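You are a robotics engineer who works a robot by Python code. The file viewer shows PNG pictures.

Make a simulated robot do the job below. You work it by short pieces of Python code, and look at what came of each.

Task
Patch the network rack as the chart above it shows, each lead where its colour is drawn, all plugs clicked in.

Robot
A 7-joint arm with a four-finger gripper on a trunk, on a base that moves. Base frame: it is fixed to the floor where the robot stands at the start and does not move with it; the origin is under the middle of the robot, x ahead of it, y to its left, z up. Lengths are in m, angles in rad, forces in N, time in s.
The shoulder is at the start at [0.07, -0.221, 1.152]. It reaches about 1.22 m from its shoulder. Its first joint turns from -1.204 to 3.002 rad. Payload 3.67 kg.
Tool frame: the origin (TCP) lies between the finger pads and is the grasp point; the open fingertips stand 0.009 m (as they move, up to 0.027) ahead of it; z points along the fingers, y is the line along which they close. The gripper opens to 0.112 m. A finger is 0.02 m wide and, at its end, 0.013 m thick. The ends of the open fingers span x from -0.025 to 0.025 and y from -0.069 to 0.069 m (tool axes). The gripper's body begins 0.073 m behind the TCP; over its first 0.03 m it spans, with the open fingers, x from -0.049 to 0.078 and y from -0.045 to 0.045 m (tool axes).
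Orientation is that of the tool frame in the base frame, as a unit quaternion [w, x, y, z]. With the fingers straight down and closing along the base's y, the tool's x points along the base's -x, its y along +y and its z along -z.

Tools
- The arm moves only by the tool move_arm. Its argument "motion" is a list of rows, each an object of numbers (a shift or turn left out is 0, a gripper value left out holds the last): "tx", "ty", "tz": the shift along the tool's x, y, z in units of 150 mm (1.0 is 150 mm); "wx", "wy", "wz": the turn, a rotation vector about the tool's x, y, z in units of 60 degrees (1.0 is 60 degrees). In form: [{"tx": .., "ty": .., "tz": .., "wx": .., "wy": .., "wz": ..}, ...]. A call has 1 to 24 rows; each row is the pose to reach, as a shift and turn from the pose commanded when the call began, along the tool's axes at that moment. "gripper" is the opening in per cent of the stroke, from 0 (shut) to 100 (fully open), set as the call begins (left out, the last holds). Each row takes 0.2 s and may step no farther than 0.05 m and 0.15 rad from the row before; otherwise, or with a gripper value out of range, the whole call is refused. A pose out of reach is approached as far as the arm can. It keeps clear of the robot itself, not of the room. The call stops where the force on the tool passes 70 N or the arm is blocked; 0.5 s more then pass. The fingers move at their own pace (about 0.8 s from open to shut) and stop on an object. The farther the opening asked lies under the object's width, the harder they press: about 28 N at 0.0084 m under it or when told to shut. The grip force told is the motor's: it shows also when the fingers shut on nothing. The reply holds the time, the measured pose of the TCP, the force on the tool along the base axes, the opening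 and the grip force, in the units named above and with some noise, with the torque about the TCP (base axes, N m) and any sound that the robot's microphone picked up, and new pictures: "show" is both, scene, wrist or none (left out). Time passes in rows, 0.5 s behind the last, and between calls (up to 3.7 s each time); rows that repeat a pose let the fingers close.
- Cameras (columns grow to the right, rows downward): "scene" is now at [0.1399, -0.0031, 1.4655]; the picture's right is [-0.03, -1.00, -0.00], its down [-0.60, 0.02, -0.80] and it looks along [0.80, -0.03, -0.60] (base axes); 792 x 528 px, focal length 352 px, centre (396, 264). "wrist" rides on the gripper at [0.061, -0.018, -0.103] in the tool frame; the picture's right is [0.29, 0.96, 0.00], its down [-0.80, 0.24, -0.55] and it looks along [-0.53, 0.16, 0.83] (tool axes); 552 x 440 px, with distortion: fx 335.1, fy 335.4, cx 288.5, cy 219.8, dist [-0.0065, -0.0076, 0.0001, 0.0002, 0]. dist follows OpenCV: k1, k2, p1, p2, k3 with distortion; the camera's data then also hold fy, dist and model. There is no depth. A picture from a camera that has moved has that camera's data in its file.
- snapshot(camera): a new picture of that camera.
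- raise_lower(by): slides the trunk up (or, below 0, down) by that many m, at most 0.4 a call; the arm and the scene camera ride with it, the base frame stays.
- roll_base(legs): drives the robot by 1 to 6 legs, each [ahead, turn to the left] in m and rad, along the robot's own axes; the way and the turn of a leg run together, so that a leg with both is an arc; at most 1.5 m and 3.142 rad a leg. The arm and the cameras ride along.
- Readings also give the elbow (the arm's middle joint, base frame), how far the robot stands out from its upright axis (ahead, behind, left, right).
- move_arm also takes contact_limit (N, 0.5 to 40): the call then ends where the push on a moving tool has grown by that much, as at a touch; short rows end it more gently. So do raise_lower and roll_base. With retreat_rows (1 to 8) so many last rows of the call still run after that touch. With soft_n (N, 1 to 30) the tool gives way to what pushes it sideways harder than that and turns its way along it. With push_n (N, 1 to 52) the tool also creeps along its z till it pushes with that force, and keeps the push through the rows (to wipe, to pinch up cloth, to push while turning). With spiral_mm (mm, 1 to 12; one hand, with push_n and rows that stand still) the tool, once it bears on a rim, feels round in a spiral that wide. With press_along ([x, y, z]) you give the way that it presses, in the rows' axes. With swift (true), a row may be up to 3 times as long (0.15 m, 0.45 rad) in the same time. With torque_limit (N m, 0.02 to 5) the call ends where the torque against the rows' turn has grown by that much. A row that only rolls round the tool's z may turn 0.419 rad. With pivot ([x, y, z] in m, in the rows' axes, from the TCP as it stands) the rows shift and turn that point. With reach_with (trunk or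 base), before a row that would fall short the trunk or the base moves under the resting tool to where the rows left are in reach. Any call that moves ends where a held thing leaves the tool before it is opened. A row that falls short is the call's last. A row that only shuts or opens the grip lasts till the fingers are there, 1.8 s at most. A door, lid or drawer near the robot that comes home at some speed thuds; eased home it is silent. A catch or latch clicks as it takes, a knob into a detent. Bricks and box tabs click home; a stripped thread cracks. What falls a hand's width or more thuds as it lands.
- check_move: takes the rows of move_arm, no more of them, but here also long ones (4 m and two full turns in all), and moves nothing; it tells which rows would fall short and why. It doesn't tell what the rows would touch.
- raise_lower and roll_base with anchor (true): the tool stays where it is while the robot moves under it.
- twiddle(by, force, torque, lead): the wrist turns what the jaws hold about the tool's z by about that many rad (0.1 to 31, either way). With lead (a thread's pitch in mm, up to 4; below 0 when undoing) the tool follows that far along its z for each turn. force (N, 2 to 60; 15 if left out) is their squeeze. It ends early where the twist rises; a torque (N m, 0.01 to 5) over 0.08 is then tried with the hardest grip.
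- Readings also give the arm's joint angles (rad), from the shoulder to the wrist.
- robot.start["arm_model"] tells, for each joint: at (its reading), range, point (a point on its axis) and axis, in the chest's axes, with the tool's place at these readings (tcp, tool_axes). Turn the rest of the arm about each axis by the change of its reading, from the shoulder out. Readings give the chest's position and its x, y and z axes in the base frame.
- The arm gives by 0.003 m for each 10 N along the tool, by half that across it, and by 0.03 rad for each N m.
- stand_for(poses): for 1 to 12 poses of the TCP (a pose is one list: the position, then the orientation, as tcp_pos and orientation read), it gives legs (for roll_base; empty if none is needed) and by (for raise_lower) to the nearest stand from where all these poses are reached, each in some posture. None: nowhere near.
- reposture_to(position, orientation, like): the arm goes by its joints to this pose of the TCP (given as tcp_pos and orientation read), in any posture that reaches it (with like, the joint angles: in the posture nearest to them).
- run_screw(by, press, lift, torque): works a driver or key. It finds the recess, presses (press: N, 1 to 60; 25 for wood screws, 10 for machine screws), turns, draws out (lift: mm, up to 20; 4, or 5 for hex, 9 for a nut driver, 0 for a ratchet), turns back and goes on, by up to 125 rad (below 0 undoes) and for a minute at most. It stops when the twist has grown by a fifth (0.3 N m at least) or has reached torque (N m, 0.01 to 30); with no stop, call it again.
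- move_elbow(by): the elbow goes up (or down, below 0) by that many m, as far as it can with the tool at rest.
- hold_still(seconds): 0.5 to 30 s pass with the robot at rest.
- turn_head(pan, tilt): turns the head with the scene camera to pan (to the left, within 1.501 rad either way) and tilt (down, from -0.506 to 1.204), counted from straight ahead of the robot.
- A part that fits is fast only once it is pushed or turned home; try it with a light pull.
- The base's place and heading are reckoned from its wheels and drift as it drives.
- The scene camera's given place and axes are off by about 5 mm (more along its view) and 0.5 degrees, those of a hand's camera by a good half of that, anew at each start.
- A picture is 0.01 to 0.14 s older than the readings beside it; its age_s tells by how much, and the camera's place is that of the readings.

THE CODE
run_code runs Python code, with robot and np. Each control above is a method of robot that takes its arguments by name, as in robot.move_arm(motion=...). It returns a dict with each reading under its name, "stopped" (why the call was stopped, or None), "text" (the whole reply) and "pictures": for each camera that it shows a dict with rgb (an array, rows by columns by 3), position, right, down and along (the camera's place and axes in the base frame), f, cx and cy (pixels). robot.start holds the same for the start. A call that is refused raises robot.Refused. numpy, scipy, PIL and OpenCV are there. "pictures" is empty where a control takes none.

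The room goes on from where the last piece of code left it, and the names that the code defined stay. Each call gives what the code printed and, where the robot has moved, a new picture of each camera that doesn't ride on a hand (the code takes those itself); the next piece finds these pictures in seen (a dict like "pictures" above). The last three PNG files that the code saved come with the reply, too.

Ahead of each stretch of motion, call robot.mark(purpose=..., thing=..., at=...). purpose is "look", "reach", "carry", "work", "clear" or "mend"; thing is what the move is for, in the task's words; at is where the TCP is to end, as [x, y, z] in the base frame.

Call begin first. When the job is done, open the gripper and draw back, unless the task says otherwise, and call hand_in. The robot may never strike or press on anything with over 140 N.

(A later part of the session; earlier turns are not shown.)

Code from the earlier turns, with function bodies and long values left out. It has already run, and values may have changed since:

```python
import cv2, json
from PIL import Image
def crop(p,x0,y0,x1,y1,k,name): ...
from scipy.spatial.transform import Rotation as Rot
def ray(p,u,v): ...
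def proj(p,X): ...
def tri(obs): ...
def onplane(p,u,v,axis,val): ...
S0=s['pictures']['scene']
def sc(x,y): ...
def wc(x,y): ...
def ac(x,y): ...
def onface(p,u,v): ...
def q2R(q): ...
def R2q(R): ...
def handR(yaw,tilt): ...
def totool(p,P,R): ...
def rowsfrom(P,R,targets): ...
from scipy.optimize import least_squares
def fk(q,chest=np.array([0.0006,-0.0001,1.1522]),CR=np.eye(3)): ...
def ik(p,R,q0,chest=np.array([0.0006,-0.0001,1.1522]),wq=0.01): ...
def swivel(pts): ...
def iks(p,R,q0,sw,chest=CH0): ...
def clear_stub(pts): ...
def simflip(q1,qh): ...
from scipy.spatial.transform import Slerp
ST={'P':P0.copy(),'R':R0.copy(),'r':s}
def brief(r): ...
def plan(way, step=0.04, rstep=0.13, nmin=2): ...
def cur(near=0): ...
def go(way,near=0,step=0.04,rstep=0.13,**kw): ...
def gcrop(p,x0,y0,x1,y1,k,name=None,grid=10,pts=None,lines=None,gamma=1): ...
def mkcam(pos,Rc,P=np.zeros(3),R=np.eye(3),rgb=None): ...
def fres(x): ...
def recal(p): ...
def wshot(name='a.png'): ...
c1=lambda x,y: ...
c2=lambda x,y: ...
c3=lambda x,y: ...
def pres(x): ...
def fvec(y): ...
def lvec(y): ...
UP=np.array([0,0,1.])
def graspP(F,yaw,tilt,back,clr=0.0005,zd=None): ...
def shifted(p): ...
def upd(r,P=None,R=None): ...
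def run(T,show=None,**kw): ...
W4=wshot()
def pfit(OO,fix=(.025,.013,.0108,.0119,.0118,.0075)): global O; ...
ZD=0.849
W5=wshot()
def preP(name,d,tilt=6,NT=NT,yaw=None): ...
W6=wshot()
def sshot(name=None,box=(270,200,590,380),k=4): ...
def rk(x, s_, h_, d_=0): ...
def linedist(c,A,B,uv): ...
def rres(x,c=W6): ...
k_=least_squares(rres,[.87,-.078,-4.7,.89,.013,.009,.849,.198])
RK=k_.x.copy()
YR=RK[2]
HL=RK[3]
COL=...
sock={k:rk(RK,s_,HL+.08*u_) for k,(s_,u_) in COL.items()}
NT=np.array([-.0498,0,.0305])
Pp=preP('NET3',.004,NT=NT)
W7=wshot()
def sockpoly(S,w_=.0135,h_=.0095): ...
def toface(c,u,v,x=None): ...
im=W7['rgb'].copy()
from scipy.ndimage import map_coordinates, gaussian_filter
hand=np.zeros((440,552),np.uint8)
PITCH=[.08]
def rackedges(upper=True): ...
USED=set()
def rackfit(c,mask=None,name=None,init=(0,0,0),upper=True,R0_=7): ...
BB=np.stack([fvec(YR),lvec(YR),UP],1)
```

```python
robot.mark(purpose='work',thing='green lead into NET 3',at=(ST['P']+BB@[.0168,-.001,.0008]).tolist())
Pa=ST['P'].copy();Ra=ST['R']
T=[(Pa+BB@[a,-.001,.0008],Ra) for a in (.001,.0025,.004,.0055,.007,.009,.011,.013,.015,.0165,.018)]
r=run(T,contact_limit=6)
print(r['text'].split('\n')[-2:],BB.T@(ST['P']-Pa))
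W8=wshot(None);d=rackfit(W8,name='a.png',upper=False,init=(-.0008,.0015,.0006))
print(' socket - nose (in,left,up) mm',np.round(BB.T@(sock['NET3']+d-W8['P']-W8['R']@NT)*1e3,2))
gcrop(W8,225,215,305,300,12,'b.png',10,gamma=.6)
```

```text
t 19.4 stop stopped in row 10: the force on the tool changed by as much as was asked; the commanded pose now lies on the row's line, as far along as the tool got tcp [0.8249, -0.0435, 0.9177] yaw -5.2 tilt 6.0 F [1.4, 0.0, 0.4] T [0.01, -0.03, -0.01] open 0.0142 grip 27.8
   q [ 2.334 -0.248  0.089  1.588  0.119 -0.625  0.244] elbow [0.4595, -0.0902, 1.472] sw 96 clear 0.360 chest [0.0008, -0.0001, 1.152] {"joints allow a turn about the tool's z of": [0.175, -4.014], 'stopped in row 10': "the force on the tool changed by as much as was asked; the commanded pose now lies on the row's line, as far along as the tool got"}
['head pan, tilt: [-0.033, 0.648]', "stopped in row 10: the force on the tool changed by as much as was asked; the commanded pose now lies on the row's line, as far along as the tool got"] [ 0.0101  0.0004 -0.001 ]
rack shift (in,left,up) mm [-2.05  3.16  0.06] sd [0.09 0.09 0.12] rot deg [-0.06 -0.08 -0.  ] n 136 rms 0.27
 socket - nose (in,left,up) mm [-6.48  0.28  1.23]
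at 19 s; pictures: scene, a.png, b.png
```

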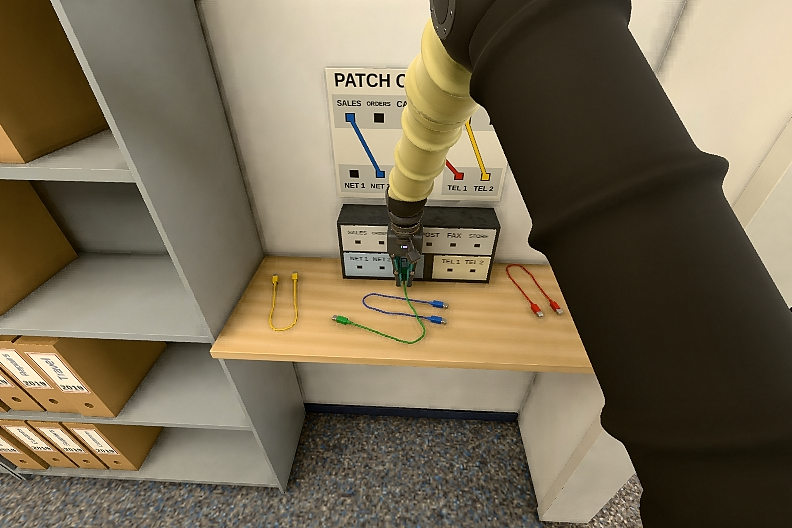

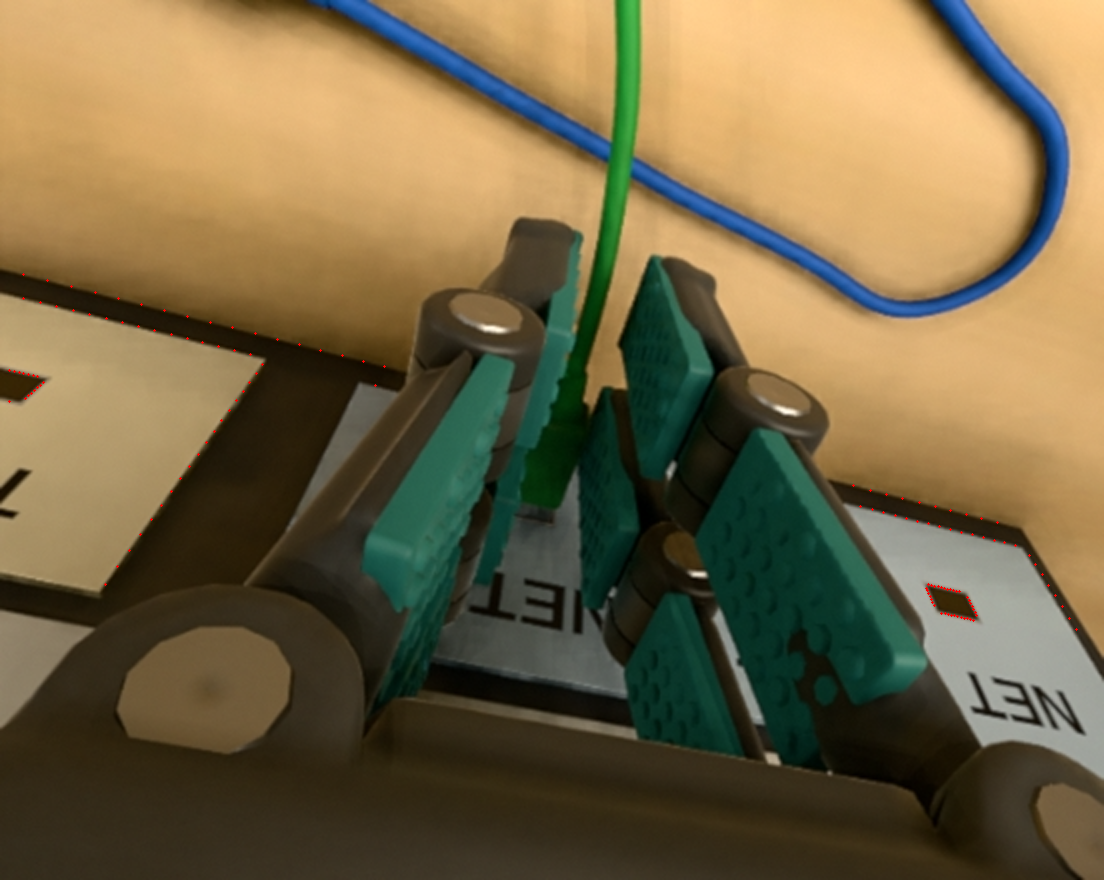

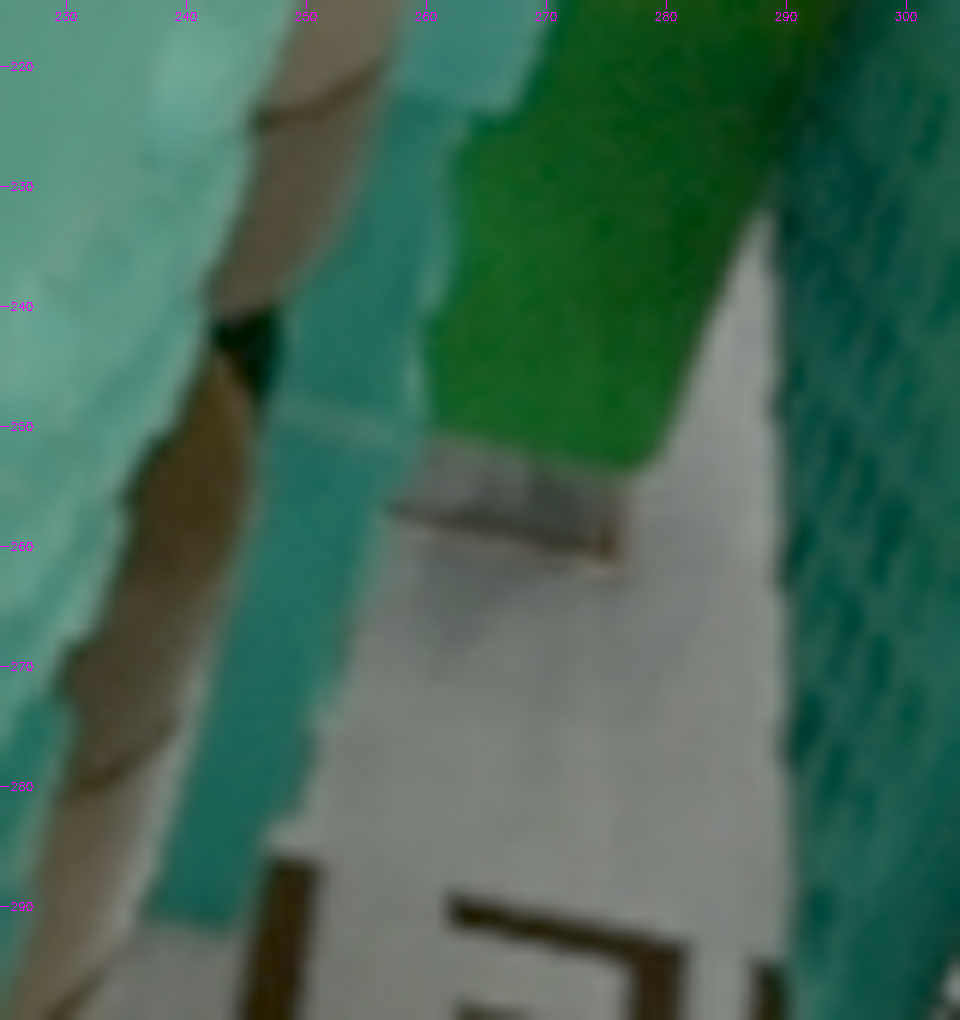

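```python
Pa=ST['P'].copy();Ra=ST['R']
T=[(Pa+BB@[a,0,.0005],Ra) for a in np.arange(.0015,.0151,.0015)]
r=run(T,contact_limit=20)
print(r['text'].split('\n')[-3:],BB.T@(ST['P']-Pa))
W9=wshot(None);d=rackfit(W9,name='a.png',upper=False,init=(-.002,.003,.0))
print(' socket - nose (in,left,up) mm',np.round(BB.T@(sock['NET3']+d-W9['P']-W9['R']@NT)*1e3,2))
gcrop(W9,225,215,305,300,12,'b.png',10,gamma=.6)
```

```text
t 21.6 stop stopped in row 8: the force on the tool changed by as much as was asked; the commanded pose now lies on the row's line, as far along as the tool got tcp [0.8315, -0.0461, 0.9193] yaw -4.9 tilt 5.8 F [-1.8, -0.9, 2.0] T [-0.03, -0.04, -0.06] open 0.0142 grip 27.7
   q [ 2.323 -0.243  0.087  1.569  0.115 -0.635  0.239] elbow [0.4629, -0.0952, 1.4691] sw 96 clear 0.357 chest [0.0007, -0.0002, 1.1521] {"joints allow a turn about the tool's z of": [0.349, -4.014], 'heard': 'snap', 'stopped in row 8': "the force on the tool changed by as much as was asked; the commanded pose now lies on the row's line, as far along as the tool got"}
['head pan, tilt: [-0.033, 0.648]', 'heard: snap', "stopped in row 8: the force on the tool changed by as much as was asked; the commanded pose now lies on the row's line, as far along as the tool got"] [ 0.0068 -0.002   0.0016]
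rack shift (in,left,up) mm [-1.72  1.35  1.55] sd [0.09 0.1  0.13] rot deg [-0.15 -0.08  0.02] n 136 rms 0.27
 socket - nose (in,left,up) mm [-12.9    0.24   1.22]
at 22 s; pictures: scene, a.png, b.png
```

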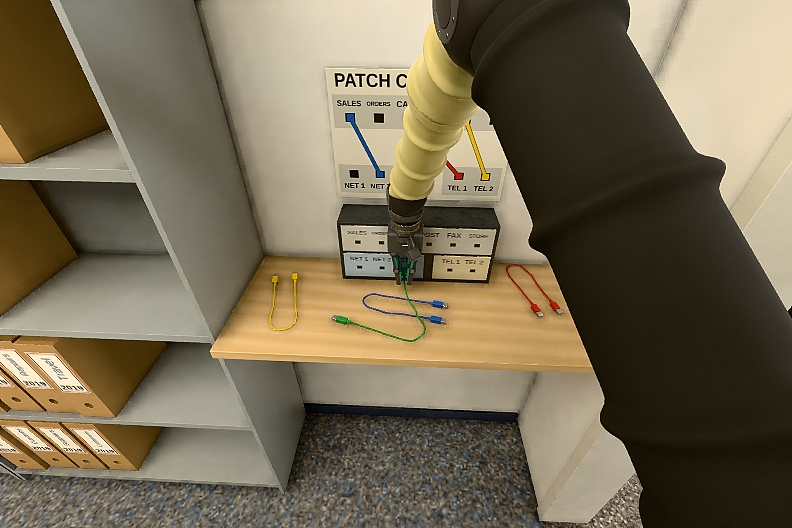

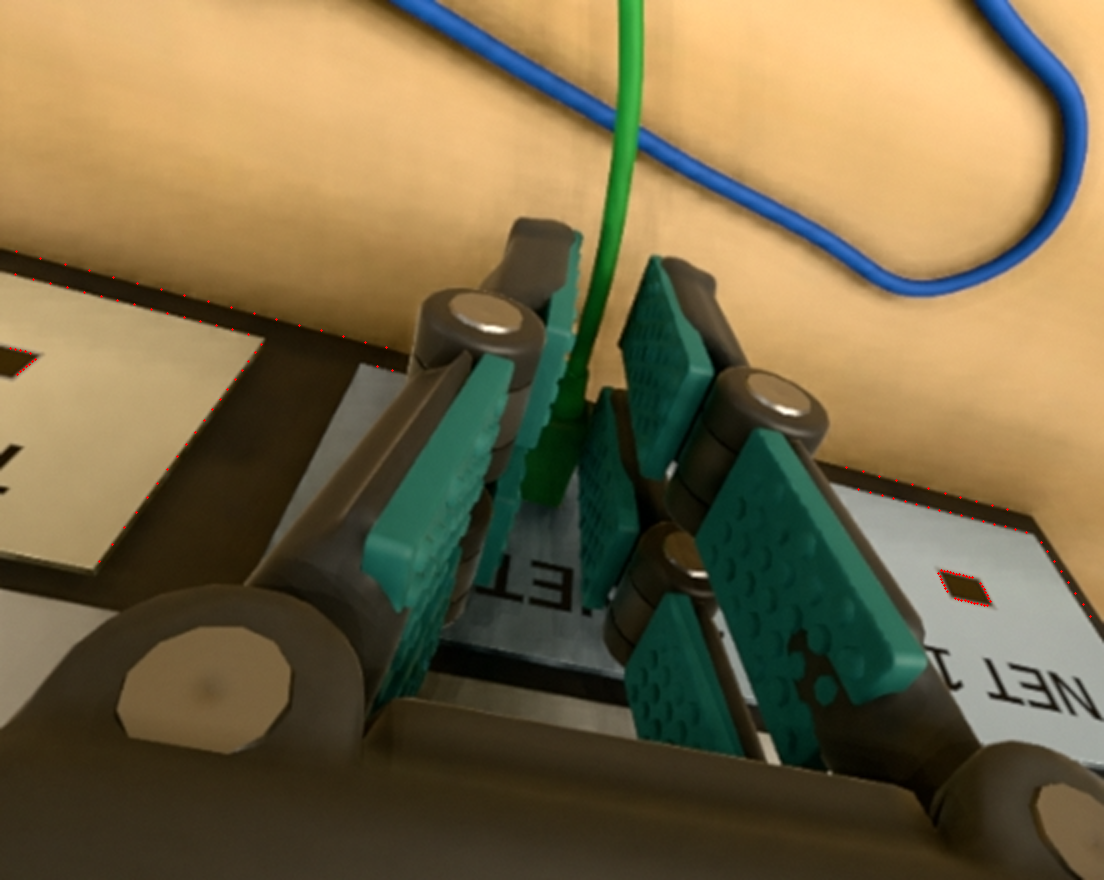

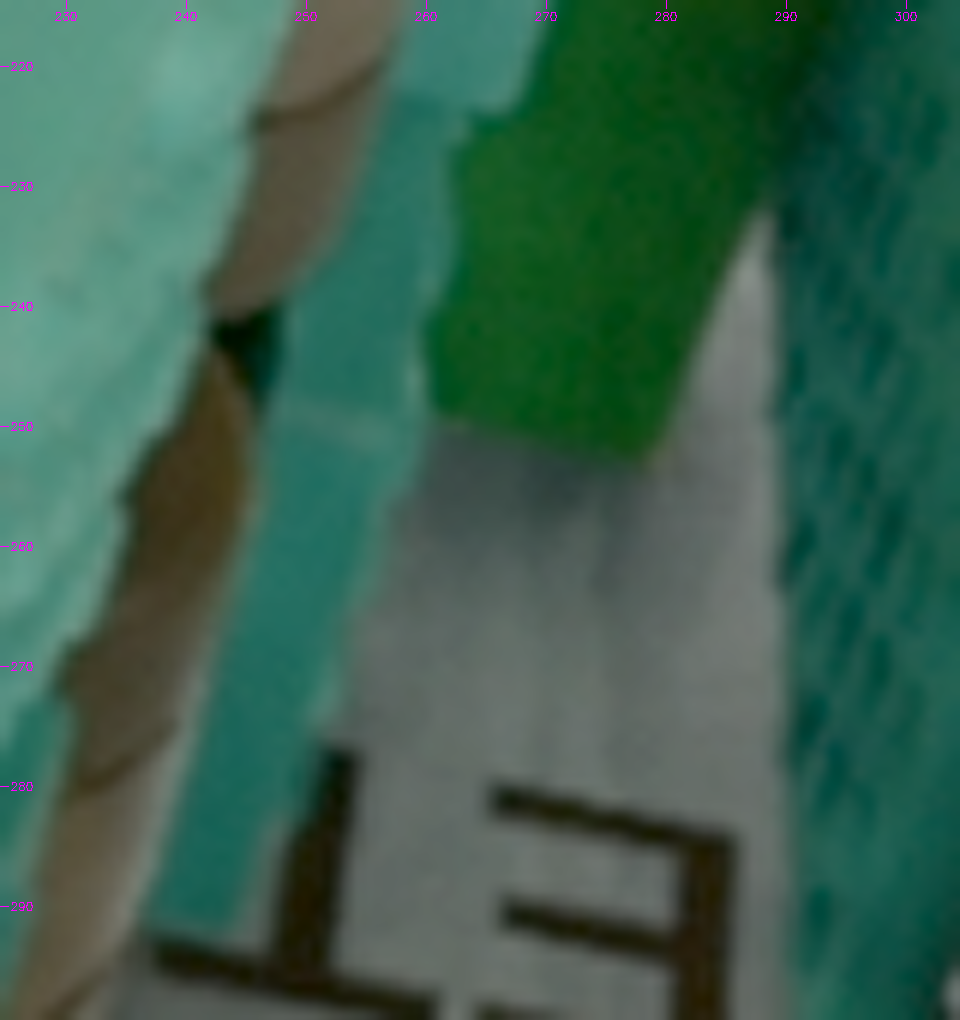

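```python
def tug(lim=4):
    Pa=ST['P'].copy();Ra=ST['R']
    r=run([(Pa-fvec(YR)*a,Ra) for a in np.arange(.0007,.006,.0007)],contact_limit=lim)
    print('tug moved',np.round(BB.T@(ST['P']-Pa)*1e3,1),'held' if r['stopped'] else 'NO RESISTANCE')
    return r
r=tug()
W10=wshot(None);d=rackfit(W10,upper=False,init=(-.002,.002,.001))
print(' socket - nose (in,left,up) mm',np.round(BB.T@(sock['NET3']+d-W10['P']-W10['R']@NT)*1e3,2))
gcrop(W10,225,215,305,300,8,'b.png',10,gamma=.6)
gcrop(W6,30,0,180,90,8,'a.png',10,gamma=.8)
```

```text
t 22.3 stop stopped in row 1: the force on the tool changed by as much as was asked; the commanded pose now lies on the row's line, as far along as the tool got tcp [0.8314, -0.0461, 0.9194] yaw -4.8 tilt 6.0 F [1.7, 0.8, -3.3] T [0.02, 0.1, -0.03] open 0.0142 grip 27.9
   q [ 2.325 -0.241  0.087  1.569  0.115 -0.635  0.239] elbow [0.4629, -0.0952, 1.4691] sw 96 clear 0.356 chest [0.0007, -0.0002, 1.152] {"joints allow a turn about the tool's z of": [0.349, -4.014], 'stopped in row 1': "the force on the tool changed by as much as was asked; the commanded pose now lies on the row's line, as far along as the tool got"}
tug moved [-0.1 -0.   0.1] held
rack shift (in,left,up) mm [-1.79  1.54  1.8 ] sd [0.09 0.12 0.14] rot deg [-0.12 -0.2   0.08] n 136 rms 0.25
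 socket - nose (in,left,up) mm [-12.91   0.27   1.27]
at 22 s; pictures: scene, b.png, a.png
```

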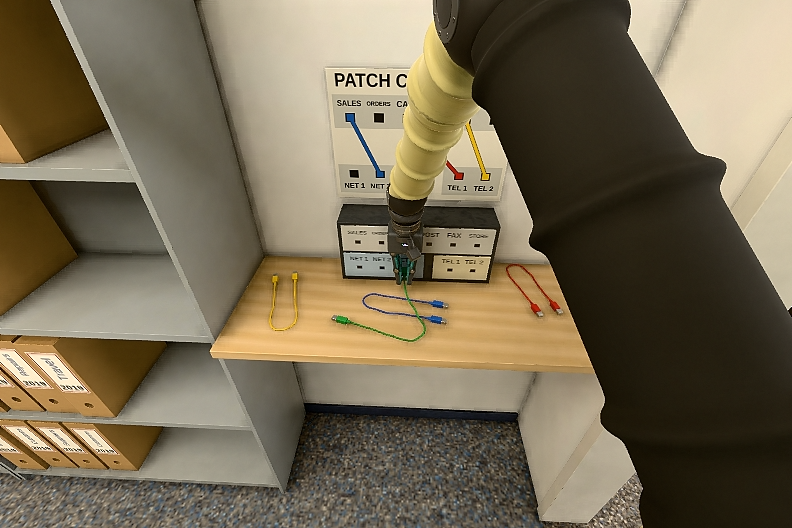

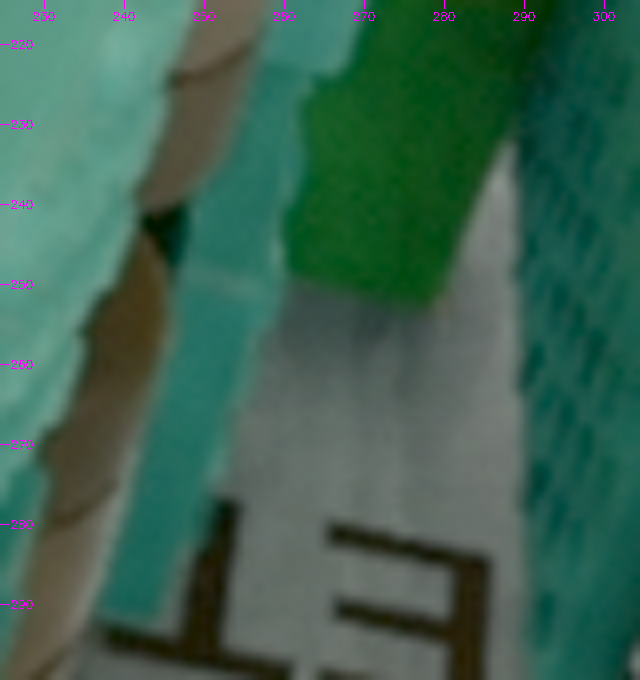

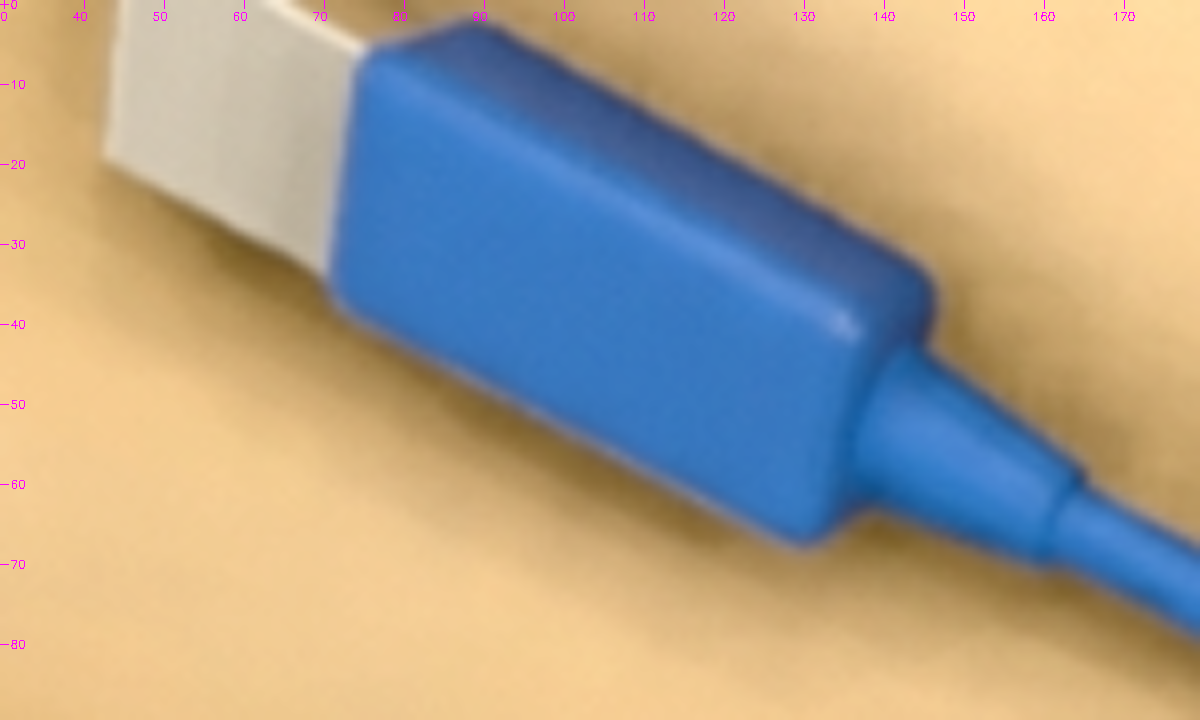

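```python
from scipy.optimize import minimize
USED.add('NET3')
PL=dict(L=.026,W=.014,H=.011,r=.0012)
def colscore(rgb,col):
    a=rgb.astype(float)+4;R_,G_,B_=a[...,0],a[...,1],a[...,2];S_=a.sum(2)
    if col=='blue': v=((B_-R_)/S_+.03)/.12; v=np.minimum(v,((B_-G_)/S_+.0)/.05)
    if col=='green': v=np.minimum(((G_-R_)/S_+.01)/.05,((G_-B_)/S_-.06)/.03)
    if col=='red': v=((R_-G_)/S_-.25)/.1
    if col=='yellow': v=np.minimum((.135-B_/S_)/.04,(.3-(R_-G_)/S_)/.05)
    return np.clip(v+.5,0,1)
_sph=np.array([[i,j,k] for i in(-1,0,1) for j in(-1,0,1) for k in(-1,0,1) if i or j or k],float);_sph/=np.linalg.norm(_sph,axis=1)[:,None]
def plugparts(F,Rp,L=None,W=None,H=None):
    L=L or PL['L'];W=W or PL['W'];H=H or PL['H'];r_=PL['r']
    cs=np.array([[a,b*(W/2-r_),c*(H/2-r_)] for a in(-r_,-L+r_) for b in(-1,1) for c in(-1,1)])
    body=(cs[:,None]+r_*_sph[None]).reshape(-1,3)
    th=np.arange(12)*np.pi/6
    cone=np.r_[np.c_[0*th-L,.0046*np.cos(th),.0046*np.sin(th)],np.c_[0*th-L-.012,.0032*np.cos(th),.0032*np.sin(th)]]
    nose=np.array([[a,b*.0058,c*.004] for a in(0,.012) for b in(-1,1) for c in(-1,1)])
    return [F+p_@Rp.T for p_ in(body,cone,nose)]
def plugR(yaw,pitch=0,roll=0): return Rot.from_euler('ZYX',[yaw,-pitch,roll],degrees=True).as_matrix()
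def hull(c,X): return cv2.convexHull(proj(c,X).astype(np.float32))[:,0]
def sdf(hl,U):
    e_=np.roll(hl,-1,0)-hl;ln=np.linalg.norm(e_,axis=1);ok=ln>1e-6;nn=np.c_[e_[ok,1],-e_[ok,0]]/ln[ok,None]
    off=(nn*hl[ok]).sum(1);sg=np.sign(off-nn@hl.mean(0));return ((U@nn.T-off)*sg).max(1)
def plugfit(c,col,F0,yaw0,zd=None,name='b.png',free=False,roll=0,mask=None,k=8,pitch=0):
    zd=ZD if zd is None else zd;sc_=colscore(c['rgb'],col)
    hh=PL['H']/2 if abs(roll)<45 else PL['W']/2
    x=np.r_[F0[0]*1e3,F0[1]*1e3,yaw0,(zd+hh)*1e3]
    parts=lambda x:plugparts(np.r_[x[0],x[1],x[3]]/1e3,plugR(x[2],pitch,roll))
    for soft,pad in((4,22),(2,12),(1,6)):
        hb,hc,_=[hull(c,p_) for p_ in parts(x)]
        lo=np.maximum(np.r_[hb,hc].min(0)-pad,0).astype(int);hi=np.minimum(np.r_[hb,hc].max(0)+pad,[551,439]).astype(int)
        U=np.stack(np.meshgrid(np.arange(lo[0],hi[0]),np.arange(lo[1],hi[1])),-1).reshape(-1,2)
        ok=sdf(hb,U)<pad
        if mask is not None: ok&=mask[U[:,1],U[:,0]]==0
        U=U[ok];t=gaussian_filter(sc_,soft*.5)[U[:,1],U[:,0]];z0=x[3]
        def fr(y):
            y=np.r_[y[:3],y[3] if free else z0];hb,hc,_=[hull(c,p_) for p_ in parts(y)]
            return 1/(1+np.exp(np.clip(np.minimum(sdf(hb,U),sdf(hc,U))/(soft*.45),-30,30)))-t
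        sol=least_squares(lambda d:fr(x+np.r_[d,0][:4]),np.zeros(4 if free else 3),jac=lambda d:np.stack([(fr(x+np.r_[d+e_*.05,0][:4])-fr(x+np.r_[d-e_*.05,0][:4]))/.1 for e_ in np.eye(len(d))],1),max_nfev=25)
        x=x+np.r_[sol.x,0][:4]
    hs=[hull(c,p_) for p_ in parts(x)];al=np.concatenate(hs)
    lo=np.maximum(al.min(0)-14,0).astype(int);hi=np.minimum(al.max(0)+14,[551,439]).astype(int)
    if name: gcrop(c,lo[0],lo[1],hi[0],hi[1],k,name,10,gamma=.8,lines=[(np.r_[h_,h_[:1]],(255,0,255)) for h_ in hs])
    print(col,'front',np.round(x[[0,1,3]]/1e3,4),'yaw %.1f'%x[2],'rms %.3f'%np.sqrt(np.mean(sol.fun**2)))
    return x[[0,1,3]]/1e3,x[2]
Fb,yb=plugfit(W6,'blue',(.77,-.14),-103,zd=.8511,name=None)
Fb,yb=plugfit(W6,'blue',Fb,yb,zd=.8511,name='a.png')
plugfit(W6,'blue',Fb,yb,zd=.8511,name=None,free=True)
plugfit(W4,'green',(.8097,.154),97.5,name='b.png')
plugfit(W4,'green',(.8097,.154),97.5,name=None,free=True)
plugfit(W5,'green',(.7227,.12),108,name='c.png',free=True)
```

```text
blue front [ 0.769  -0.1416  0.8566] yaw -106.9 rms 0.074
blue front [ 0.769  -0.1416  0.8566] yaw -106.9 rms 0.074
blue front [ 0.7691 -0.1417  0.8564] yaw -106.9 rms 0.074
green front [0.8091 0.1548 0.8545] yaw 97.5 rms 0.096
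green front [0.8092 0.1546 0.8547] yaw 97.5 rms 0.096
green front [0.7229 0.1203 0.8547] yaw 107.5 rms 0.080
at 22 s; pictures: a.png, b.png, c.png
```

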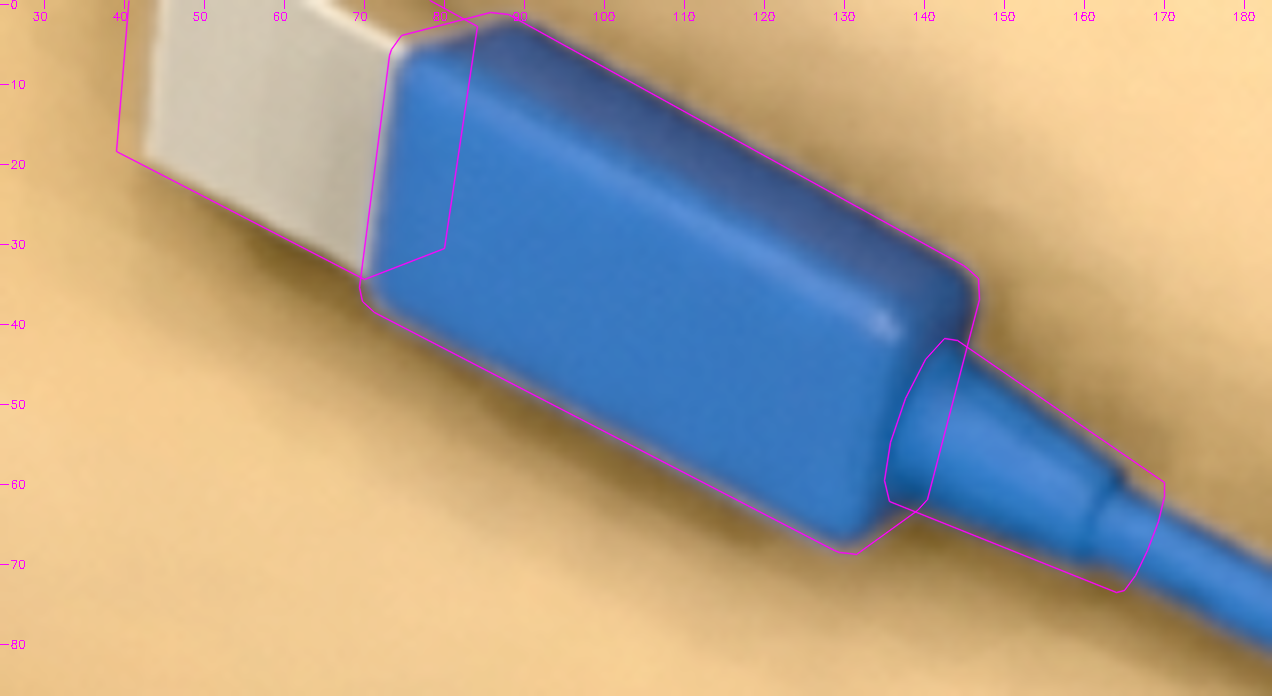

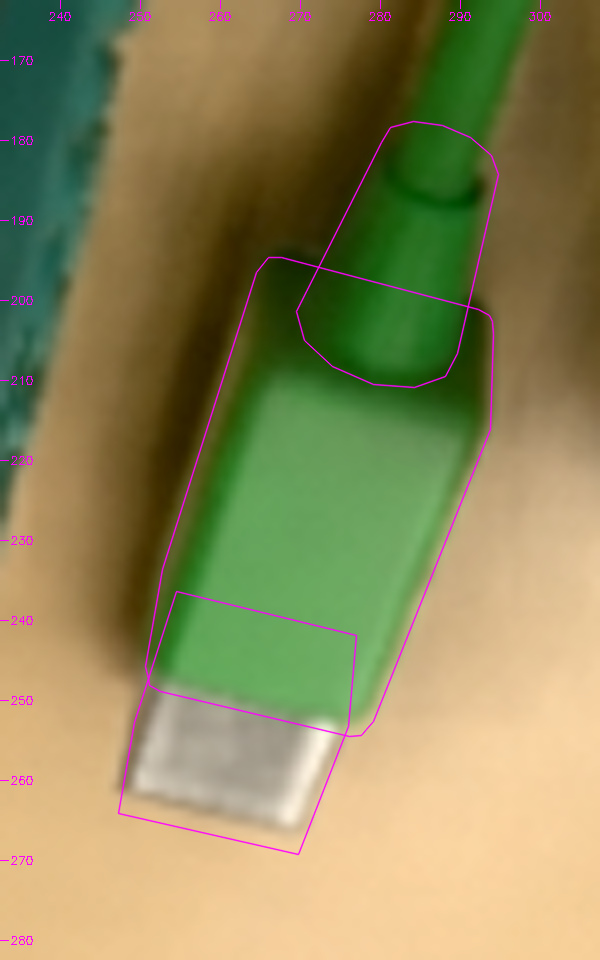

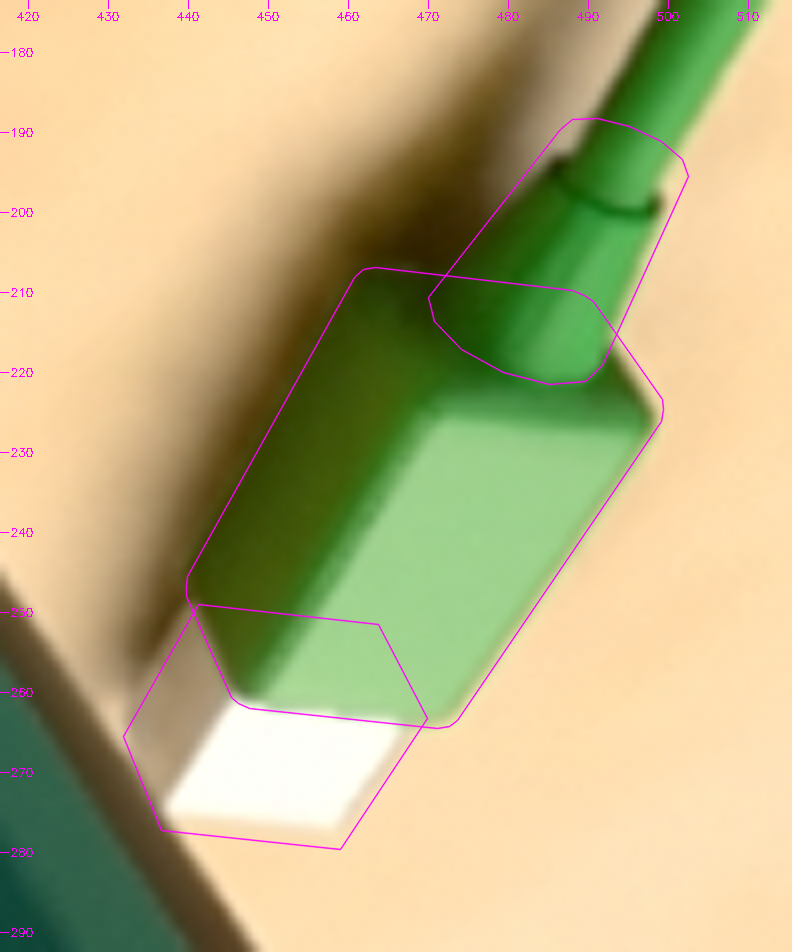

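```python
PL['L']=.025
def plugparts(F,Rp,L=None,W=None,H=None):
    L=L or PL['L'];W=W or PL['W'];H=H or PL['H'];r_=PL['r']
    cs=np.array([[a,b*(W/2-r_),c*(H/2-r_)] for a in(-r_,-L+r_) for b in(-1,1) for c in(-1,1)])
    body=(cs[:,None]+r_*_sph[None]).reshape(-1,3)
    th=np.arange(12)*np.pi/6
    cone=np.r_[np.c_[0*th-L,.0043*np.cos(th),.0043*np.sin(th)],np.c_[0*th-L-.0105,.003*np.cos(th),.003*np.sin(th)]]
    nose=np.array([[a,b*.0058,c*.004] for a in(0,.0112) for b in(-1,1) for c in(-1,1)])
    return [F+p_@Rp.T for p_ in(body,cone,nose)]
Fb,yb=plugfit(W6,'blue',Fb,yb,zd=.8511,name=None)
ZD=.850
G=graspP(Fb,yb,6,.0135,clr=0);print(G)
Pa=ST['P'].copy()
robot.mark(purpose='clear',thing='green lead',at=(Pa+BB@[-.012,0,.03]).tolist())
r=run([(ST['P'],ST['R'])],gripper=29)
robot.mark(purpose='reach',thing='blue lead',at=G.tolist())
r=go([(Pa+BB@[-.012,0,.028],YR,6),(np.array([.795,-.075,.955]),-45,6),(G+[0,0,.05],yb+8,6),(G+[0,0,.028],yb,6)],step=.025,rstep=.13)
W11=wshot()
Fb2,yb2=plugfit(W11,'blue',Fb,yb,name='b.png')
plugfit(W11,'blue',Fb2,yb2,name=None,free=True)
```

```text
blue front [ 0.7691 -0.1413  0.8566] yaw -107.2 rms 0.096
[ 0.7812 -0.102   0.8795]
t 22.8 stop None tcp [0.8322, -0.0453, 0.9211] yaw -4.8 tilt 6.0 F [-0.5, 0.6, 0.4] T [0.04, -0.04, 0.02] open 0.0319 grip 0.1
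   q [ 2.325 -0.241  0.087  1.569  0.115 -0.637  0.239] elbow [0.4644, -0.0942, 1.4715] sw 96 clear 0.357 chest [0.0006, -0.0002, 1.1521] {'mean force': [-0.8, 0.31, -0.26], "joints allow a turn about the tool's z of": [0.349, -4.014]}
t 26.7 stop None tcp [0.7787, -0.1018, 0.9061] yaw -107.4 tilt 6.3 F [-0.2, 0.0, 0.8] T [0.0, 0.03, 0.01] open 0.0319 grip 0.0
   q [ 2.342 -0.244  0.037  1.653  0.068 -0.723  2.019] elbow [0.4569, -0.0933, 1.479] sw 98 clear 0.358 chest [0.0005, -0.0002, 1.1518] {"joints allow a turn about the tool's z of": [0.175, -5.934]}
blue front [ 0.7675 -0.1411  0.8555] yaw -107.1 rms 0.099
blue front [ 0.7675 -0.1408  0.8558] yaw -107.1 rms 0.098
at 27 s; pictures: scene, a.png, b.png
```

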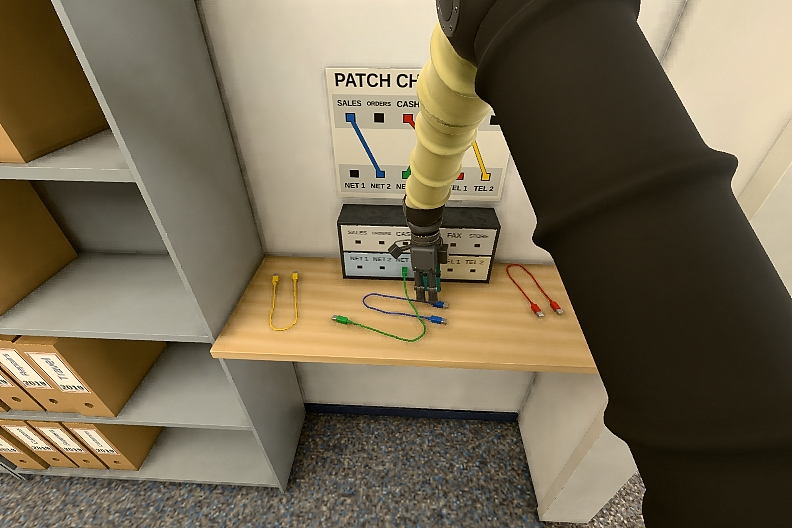

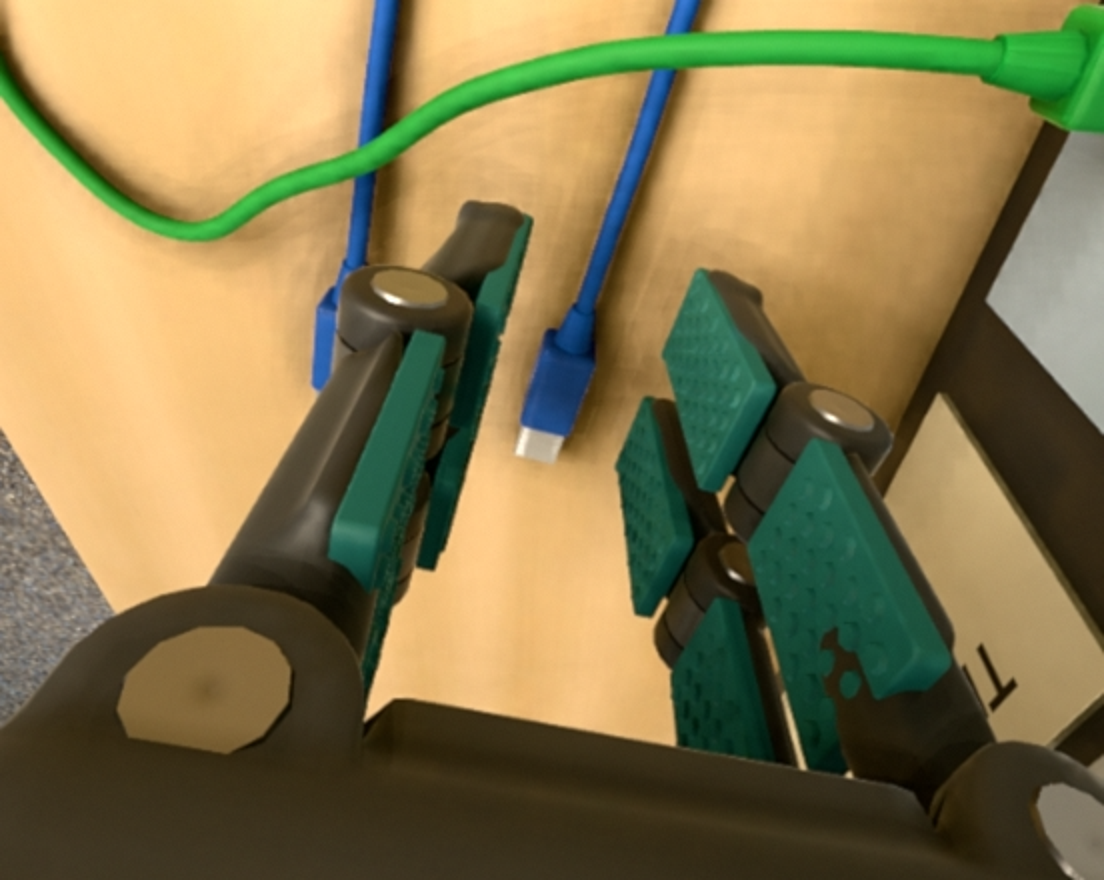

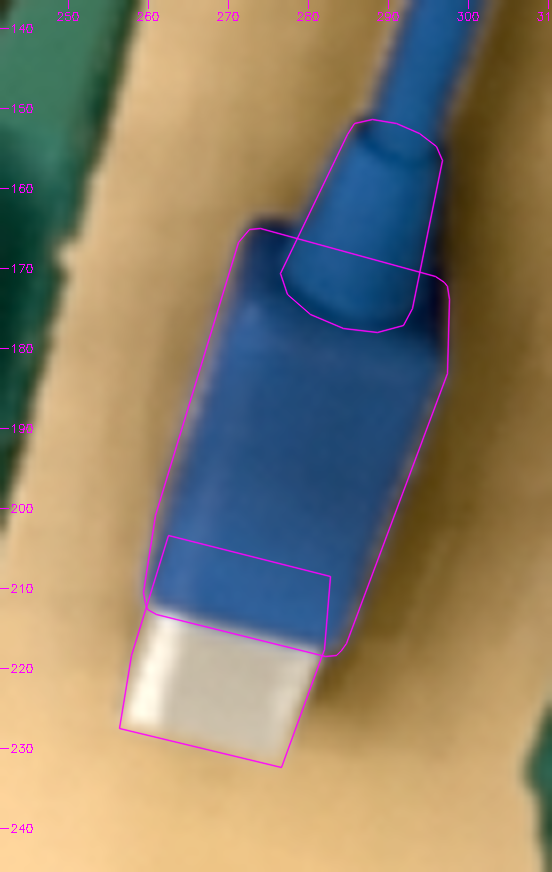

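```python
def pick(F,yaw,tilt=6,back=.0135,touch=True,clr=0.):
    G=graspP(F,yaw,tilt,back,clr=clr);Rg=handR(yaw,tilt);Pa=ST['P'].copy();Ra=ST['R']
    sl=Slerp([0,1],Rot.from_matrix([Ra,Rg]))
    T=[]
    for a,b in((.3,.55),(.6,.9),(.85,1),(1,1)):
        p_=Pa+(G-Pa)*b;p_[2]=Pa[2]+(G[2]+.003-Pa[2])*a;T.append((p_,sl(b).as_matrix()))
    if touch:
        T+=[(G+UP*d,Rg) for d in (.0015,0,-.001,-.002,-.003,-.004,-.005)]
        r=run(T,contact_limit=3)
    else: r=run(T+[(G,Rg)])
    print('G',G,'off',np.round((ST['P']-G)*1e3,1));return r
def grip(g_=0): return run([(ST['P'],ST['R'])],gripper=g_)
r=pick(Fb2,yb2)
W12=wshot(None);F_,y_=plugfit(W12,'blue',Fb2,yb2,name='b.png')
loc=W12['R'].T@(F_-W12['P']);print('body front in tool',loc)
if abs(loc[0]+.038)<.003 and abs(loc[1])<.004:
    r=grip();W13=wshot()
```

```text
t 28.8 stop stopped in row 7: the force on the tool changed by as much as was asked; the commanded pose now lies on the row's line, as far along as the tool got tcp [0.7787, -0.1006, 0.8802] yaw -107.3 tilt 6.2 F [-0.7, 0.0, 0.8] T [-0.02, 0.02, 0.06] open 0.0319 grip 0.5
   q [ 2.302 -0.25   0.03   1.648  0.075 -0.689  2.018] elbow [0.4695, -0.0947, 1.4627] sw 98 clear 0.357 chest [0.0006, -0.0001, 1.1518] {"joints allow a turn about the tool's z of": [0.349, -5.934], 'stopped in row 7': "the force on the tool changed by as much as was asked; the commanded pose now lies on the row's line, as far along as the tool got"}
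G [ 0.7796 -0.1017  0.8795] off [-0.9  1.1  0.7]
blue front [ 0.7669 -0.14    0.8555] yaw -107.1 rms 0.134
body front in tool [-0.0382  0.0004  0.029 ]
t 29.4 stop None tcp [0.7789, -0.1007, 0.88] yaw -107.3 tilt 6.2 F [-0.1, 0.0, 0.2] T [-0.03, 0.04, -0.02] open 0.014 grip 27.4
   q [ 2.302 -0.25   0.03   1.648  0.075 -0.689  2.016] elbow [0.4695, -0.0947, 1.4627] sw 98 clear 0.357 chest [0.0006, -0.0002, 1.1518] {'mean force': [-0.36, -0.23, 0.51], "joints allow a turn about the tool's z of": [0.349, -5.934]}
at 29 s; pictures: scene, b.png, a.png
```

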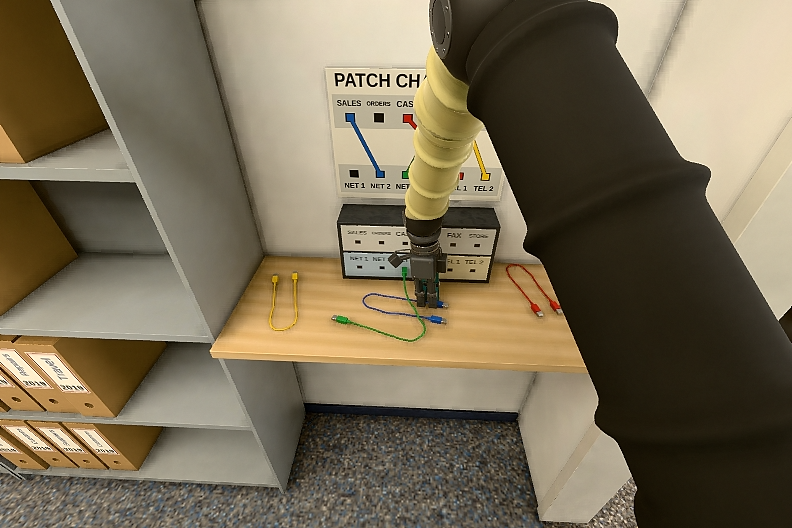

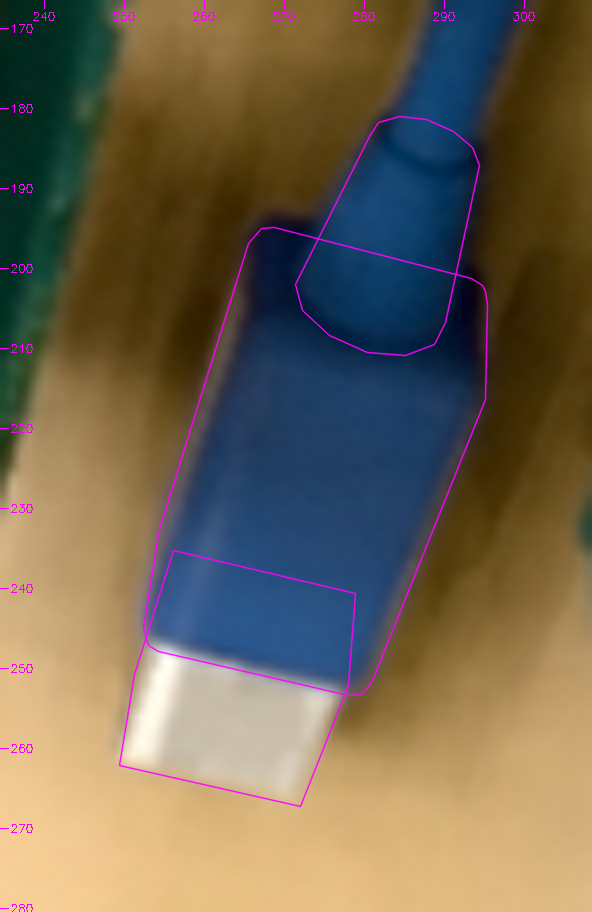

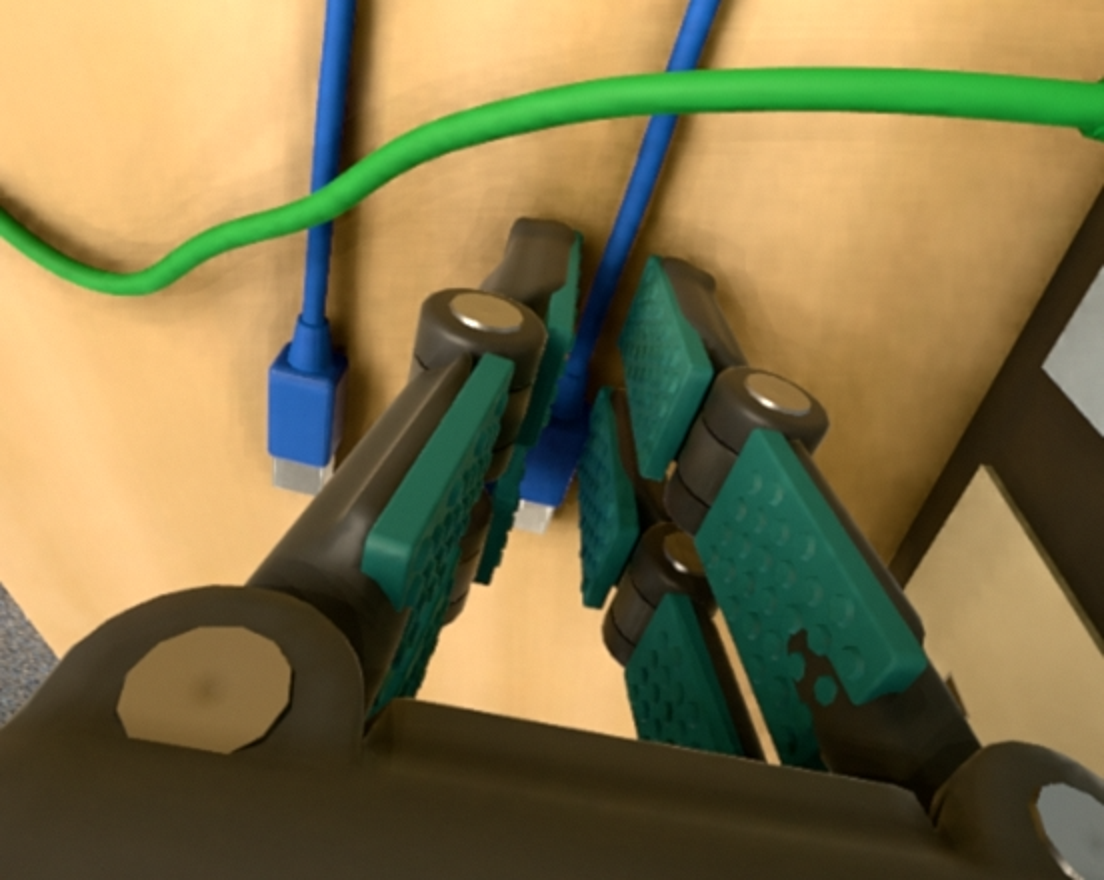

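```python
NT=np.array([-.0483,0.0002,.0291])
sock={k:rk(RK,s_,HL+.08*u_)+BB@[-.001,.001,.0005] for k,(s_,u_) in COL.items()}
def aim(c,name,upper=False,init=(0,0,0),pic='a.png'):
    d=rackfit(c,name=pic,upper=upper,init=init)
    s_,u_=COL[name];v=BB.T@(rk(RK,s_,RK[3]+PITCH[0]*u_)+d-c['P']-c['R']@NT)
    print(' socket - nose (in,left,up) mm',np.round(v*1e3,2));return v
Pp=preP('NET2',.006,NT=NT);Pa=ST['P'].copy()
robot.mark(purpose='carry',thing='blue lead',at=preP('NET2',-.011,NT=NT).tolist())
r=go([(Pa+[0,-.008,.04],-103,6),(np.array([.775,-.07,.965]),-60,6),(np.array([.785,.005,.945]),-14,6),(Pp+BB@[-.018,0,.002],YR,6),(Pp,YR,6)],near=-100,step=.025,rstep=.12)
W14=wshot(None);v=aim(W14,'NET2')
Image.fromarray(np.concatenate([gcrop(c_,235,225,295,290,9,None,10,gamma=.6) for c_ in (W5,W13,W14)],1)).save('b.png')
_=sshot('c.png',(300,230,500,370),5)
```

```text
t 31.3 stop stopped in row 8: the held thing left the tool; the commanded pose is now the measured one tcp [0.7781, -0.0891, 0.9571] yaw -75.8 tilt 5.7 F [-0.1, 0.3, -0.5] T [0.01, 0.02, -0.02] open 0.0 grip 21.7
   q [ 2.428 -0.161  0.148  1.691 -0.12  -0.716  1.63 ] elbow [0.4313, -0.1344, 1.5147] sw 91 clear 0.330 chest [0.0008, 0.0005, 1.1515] {"joints allow a turn about the tool's z of": [0.524, -5.411], 'stopped in row 8': 'the held thing left the tool; the commanded pose is now the measured one'}
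rack shift (in,left,up) mm [ 2.15 -3.4  -5.23] sd [1.29 2.07 1.76] rot deg [ 0.03 -0.01 -0.02] n 75 rms 0.30
 socket - nose (in,left,up) mm [ 76.03 151.   -44.45]
at 31 s; pictures: scene, a.png, b.png, c.png
```

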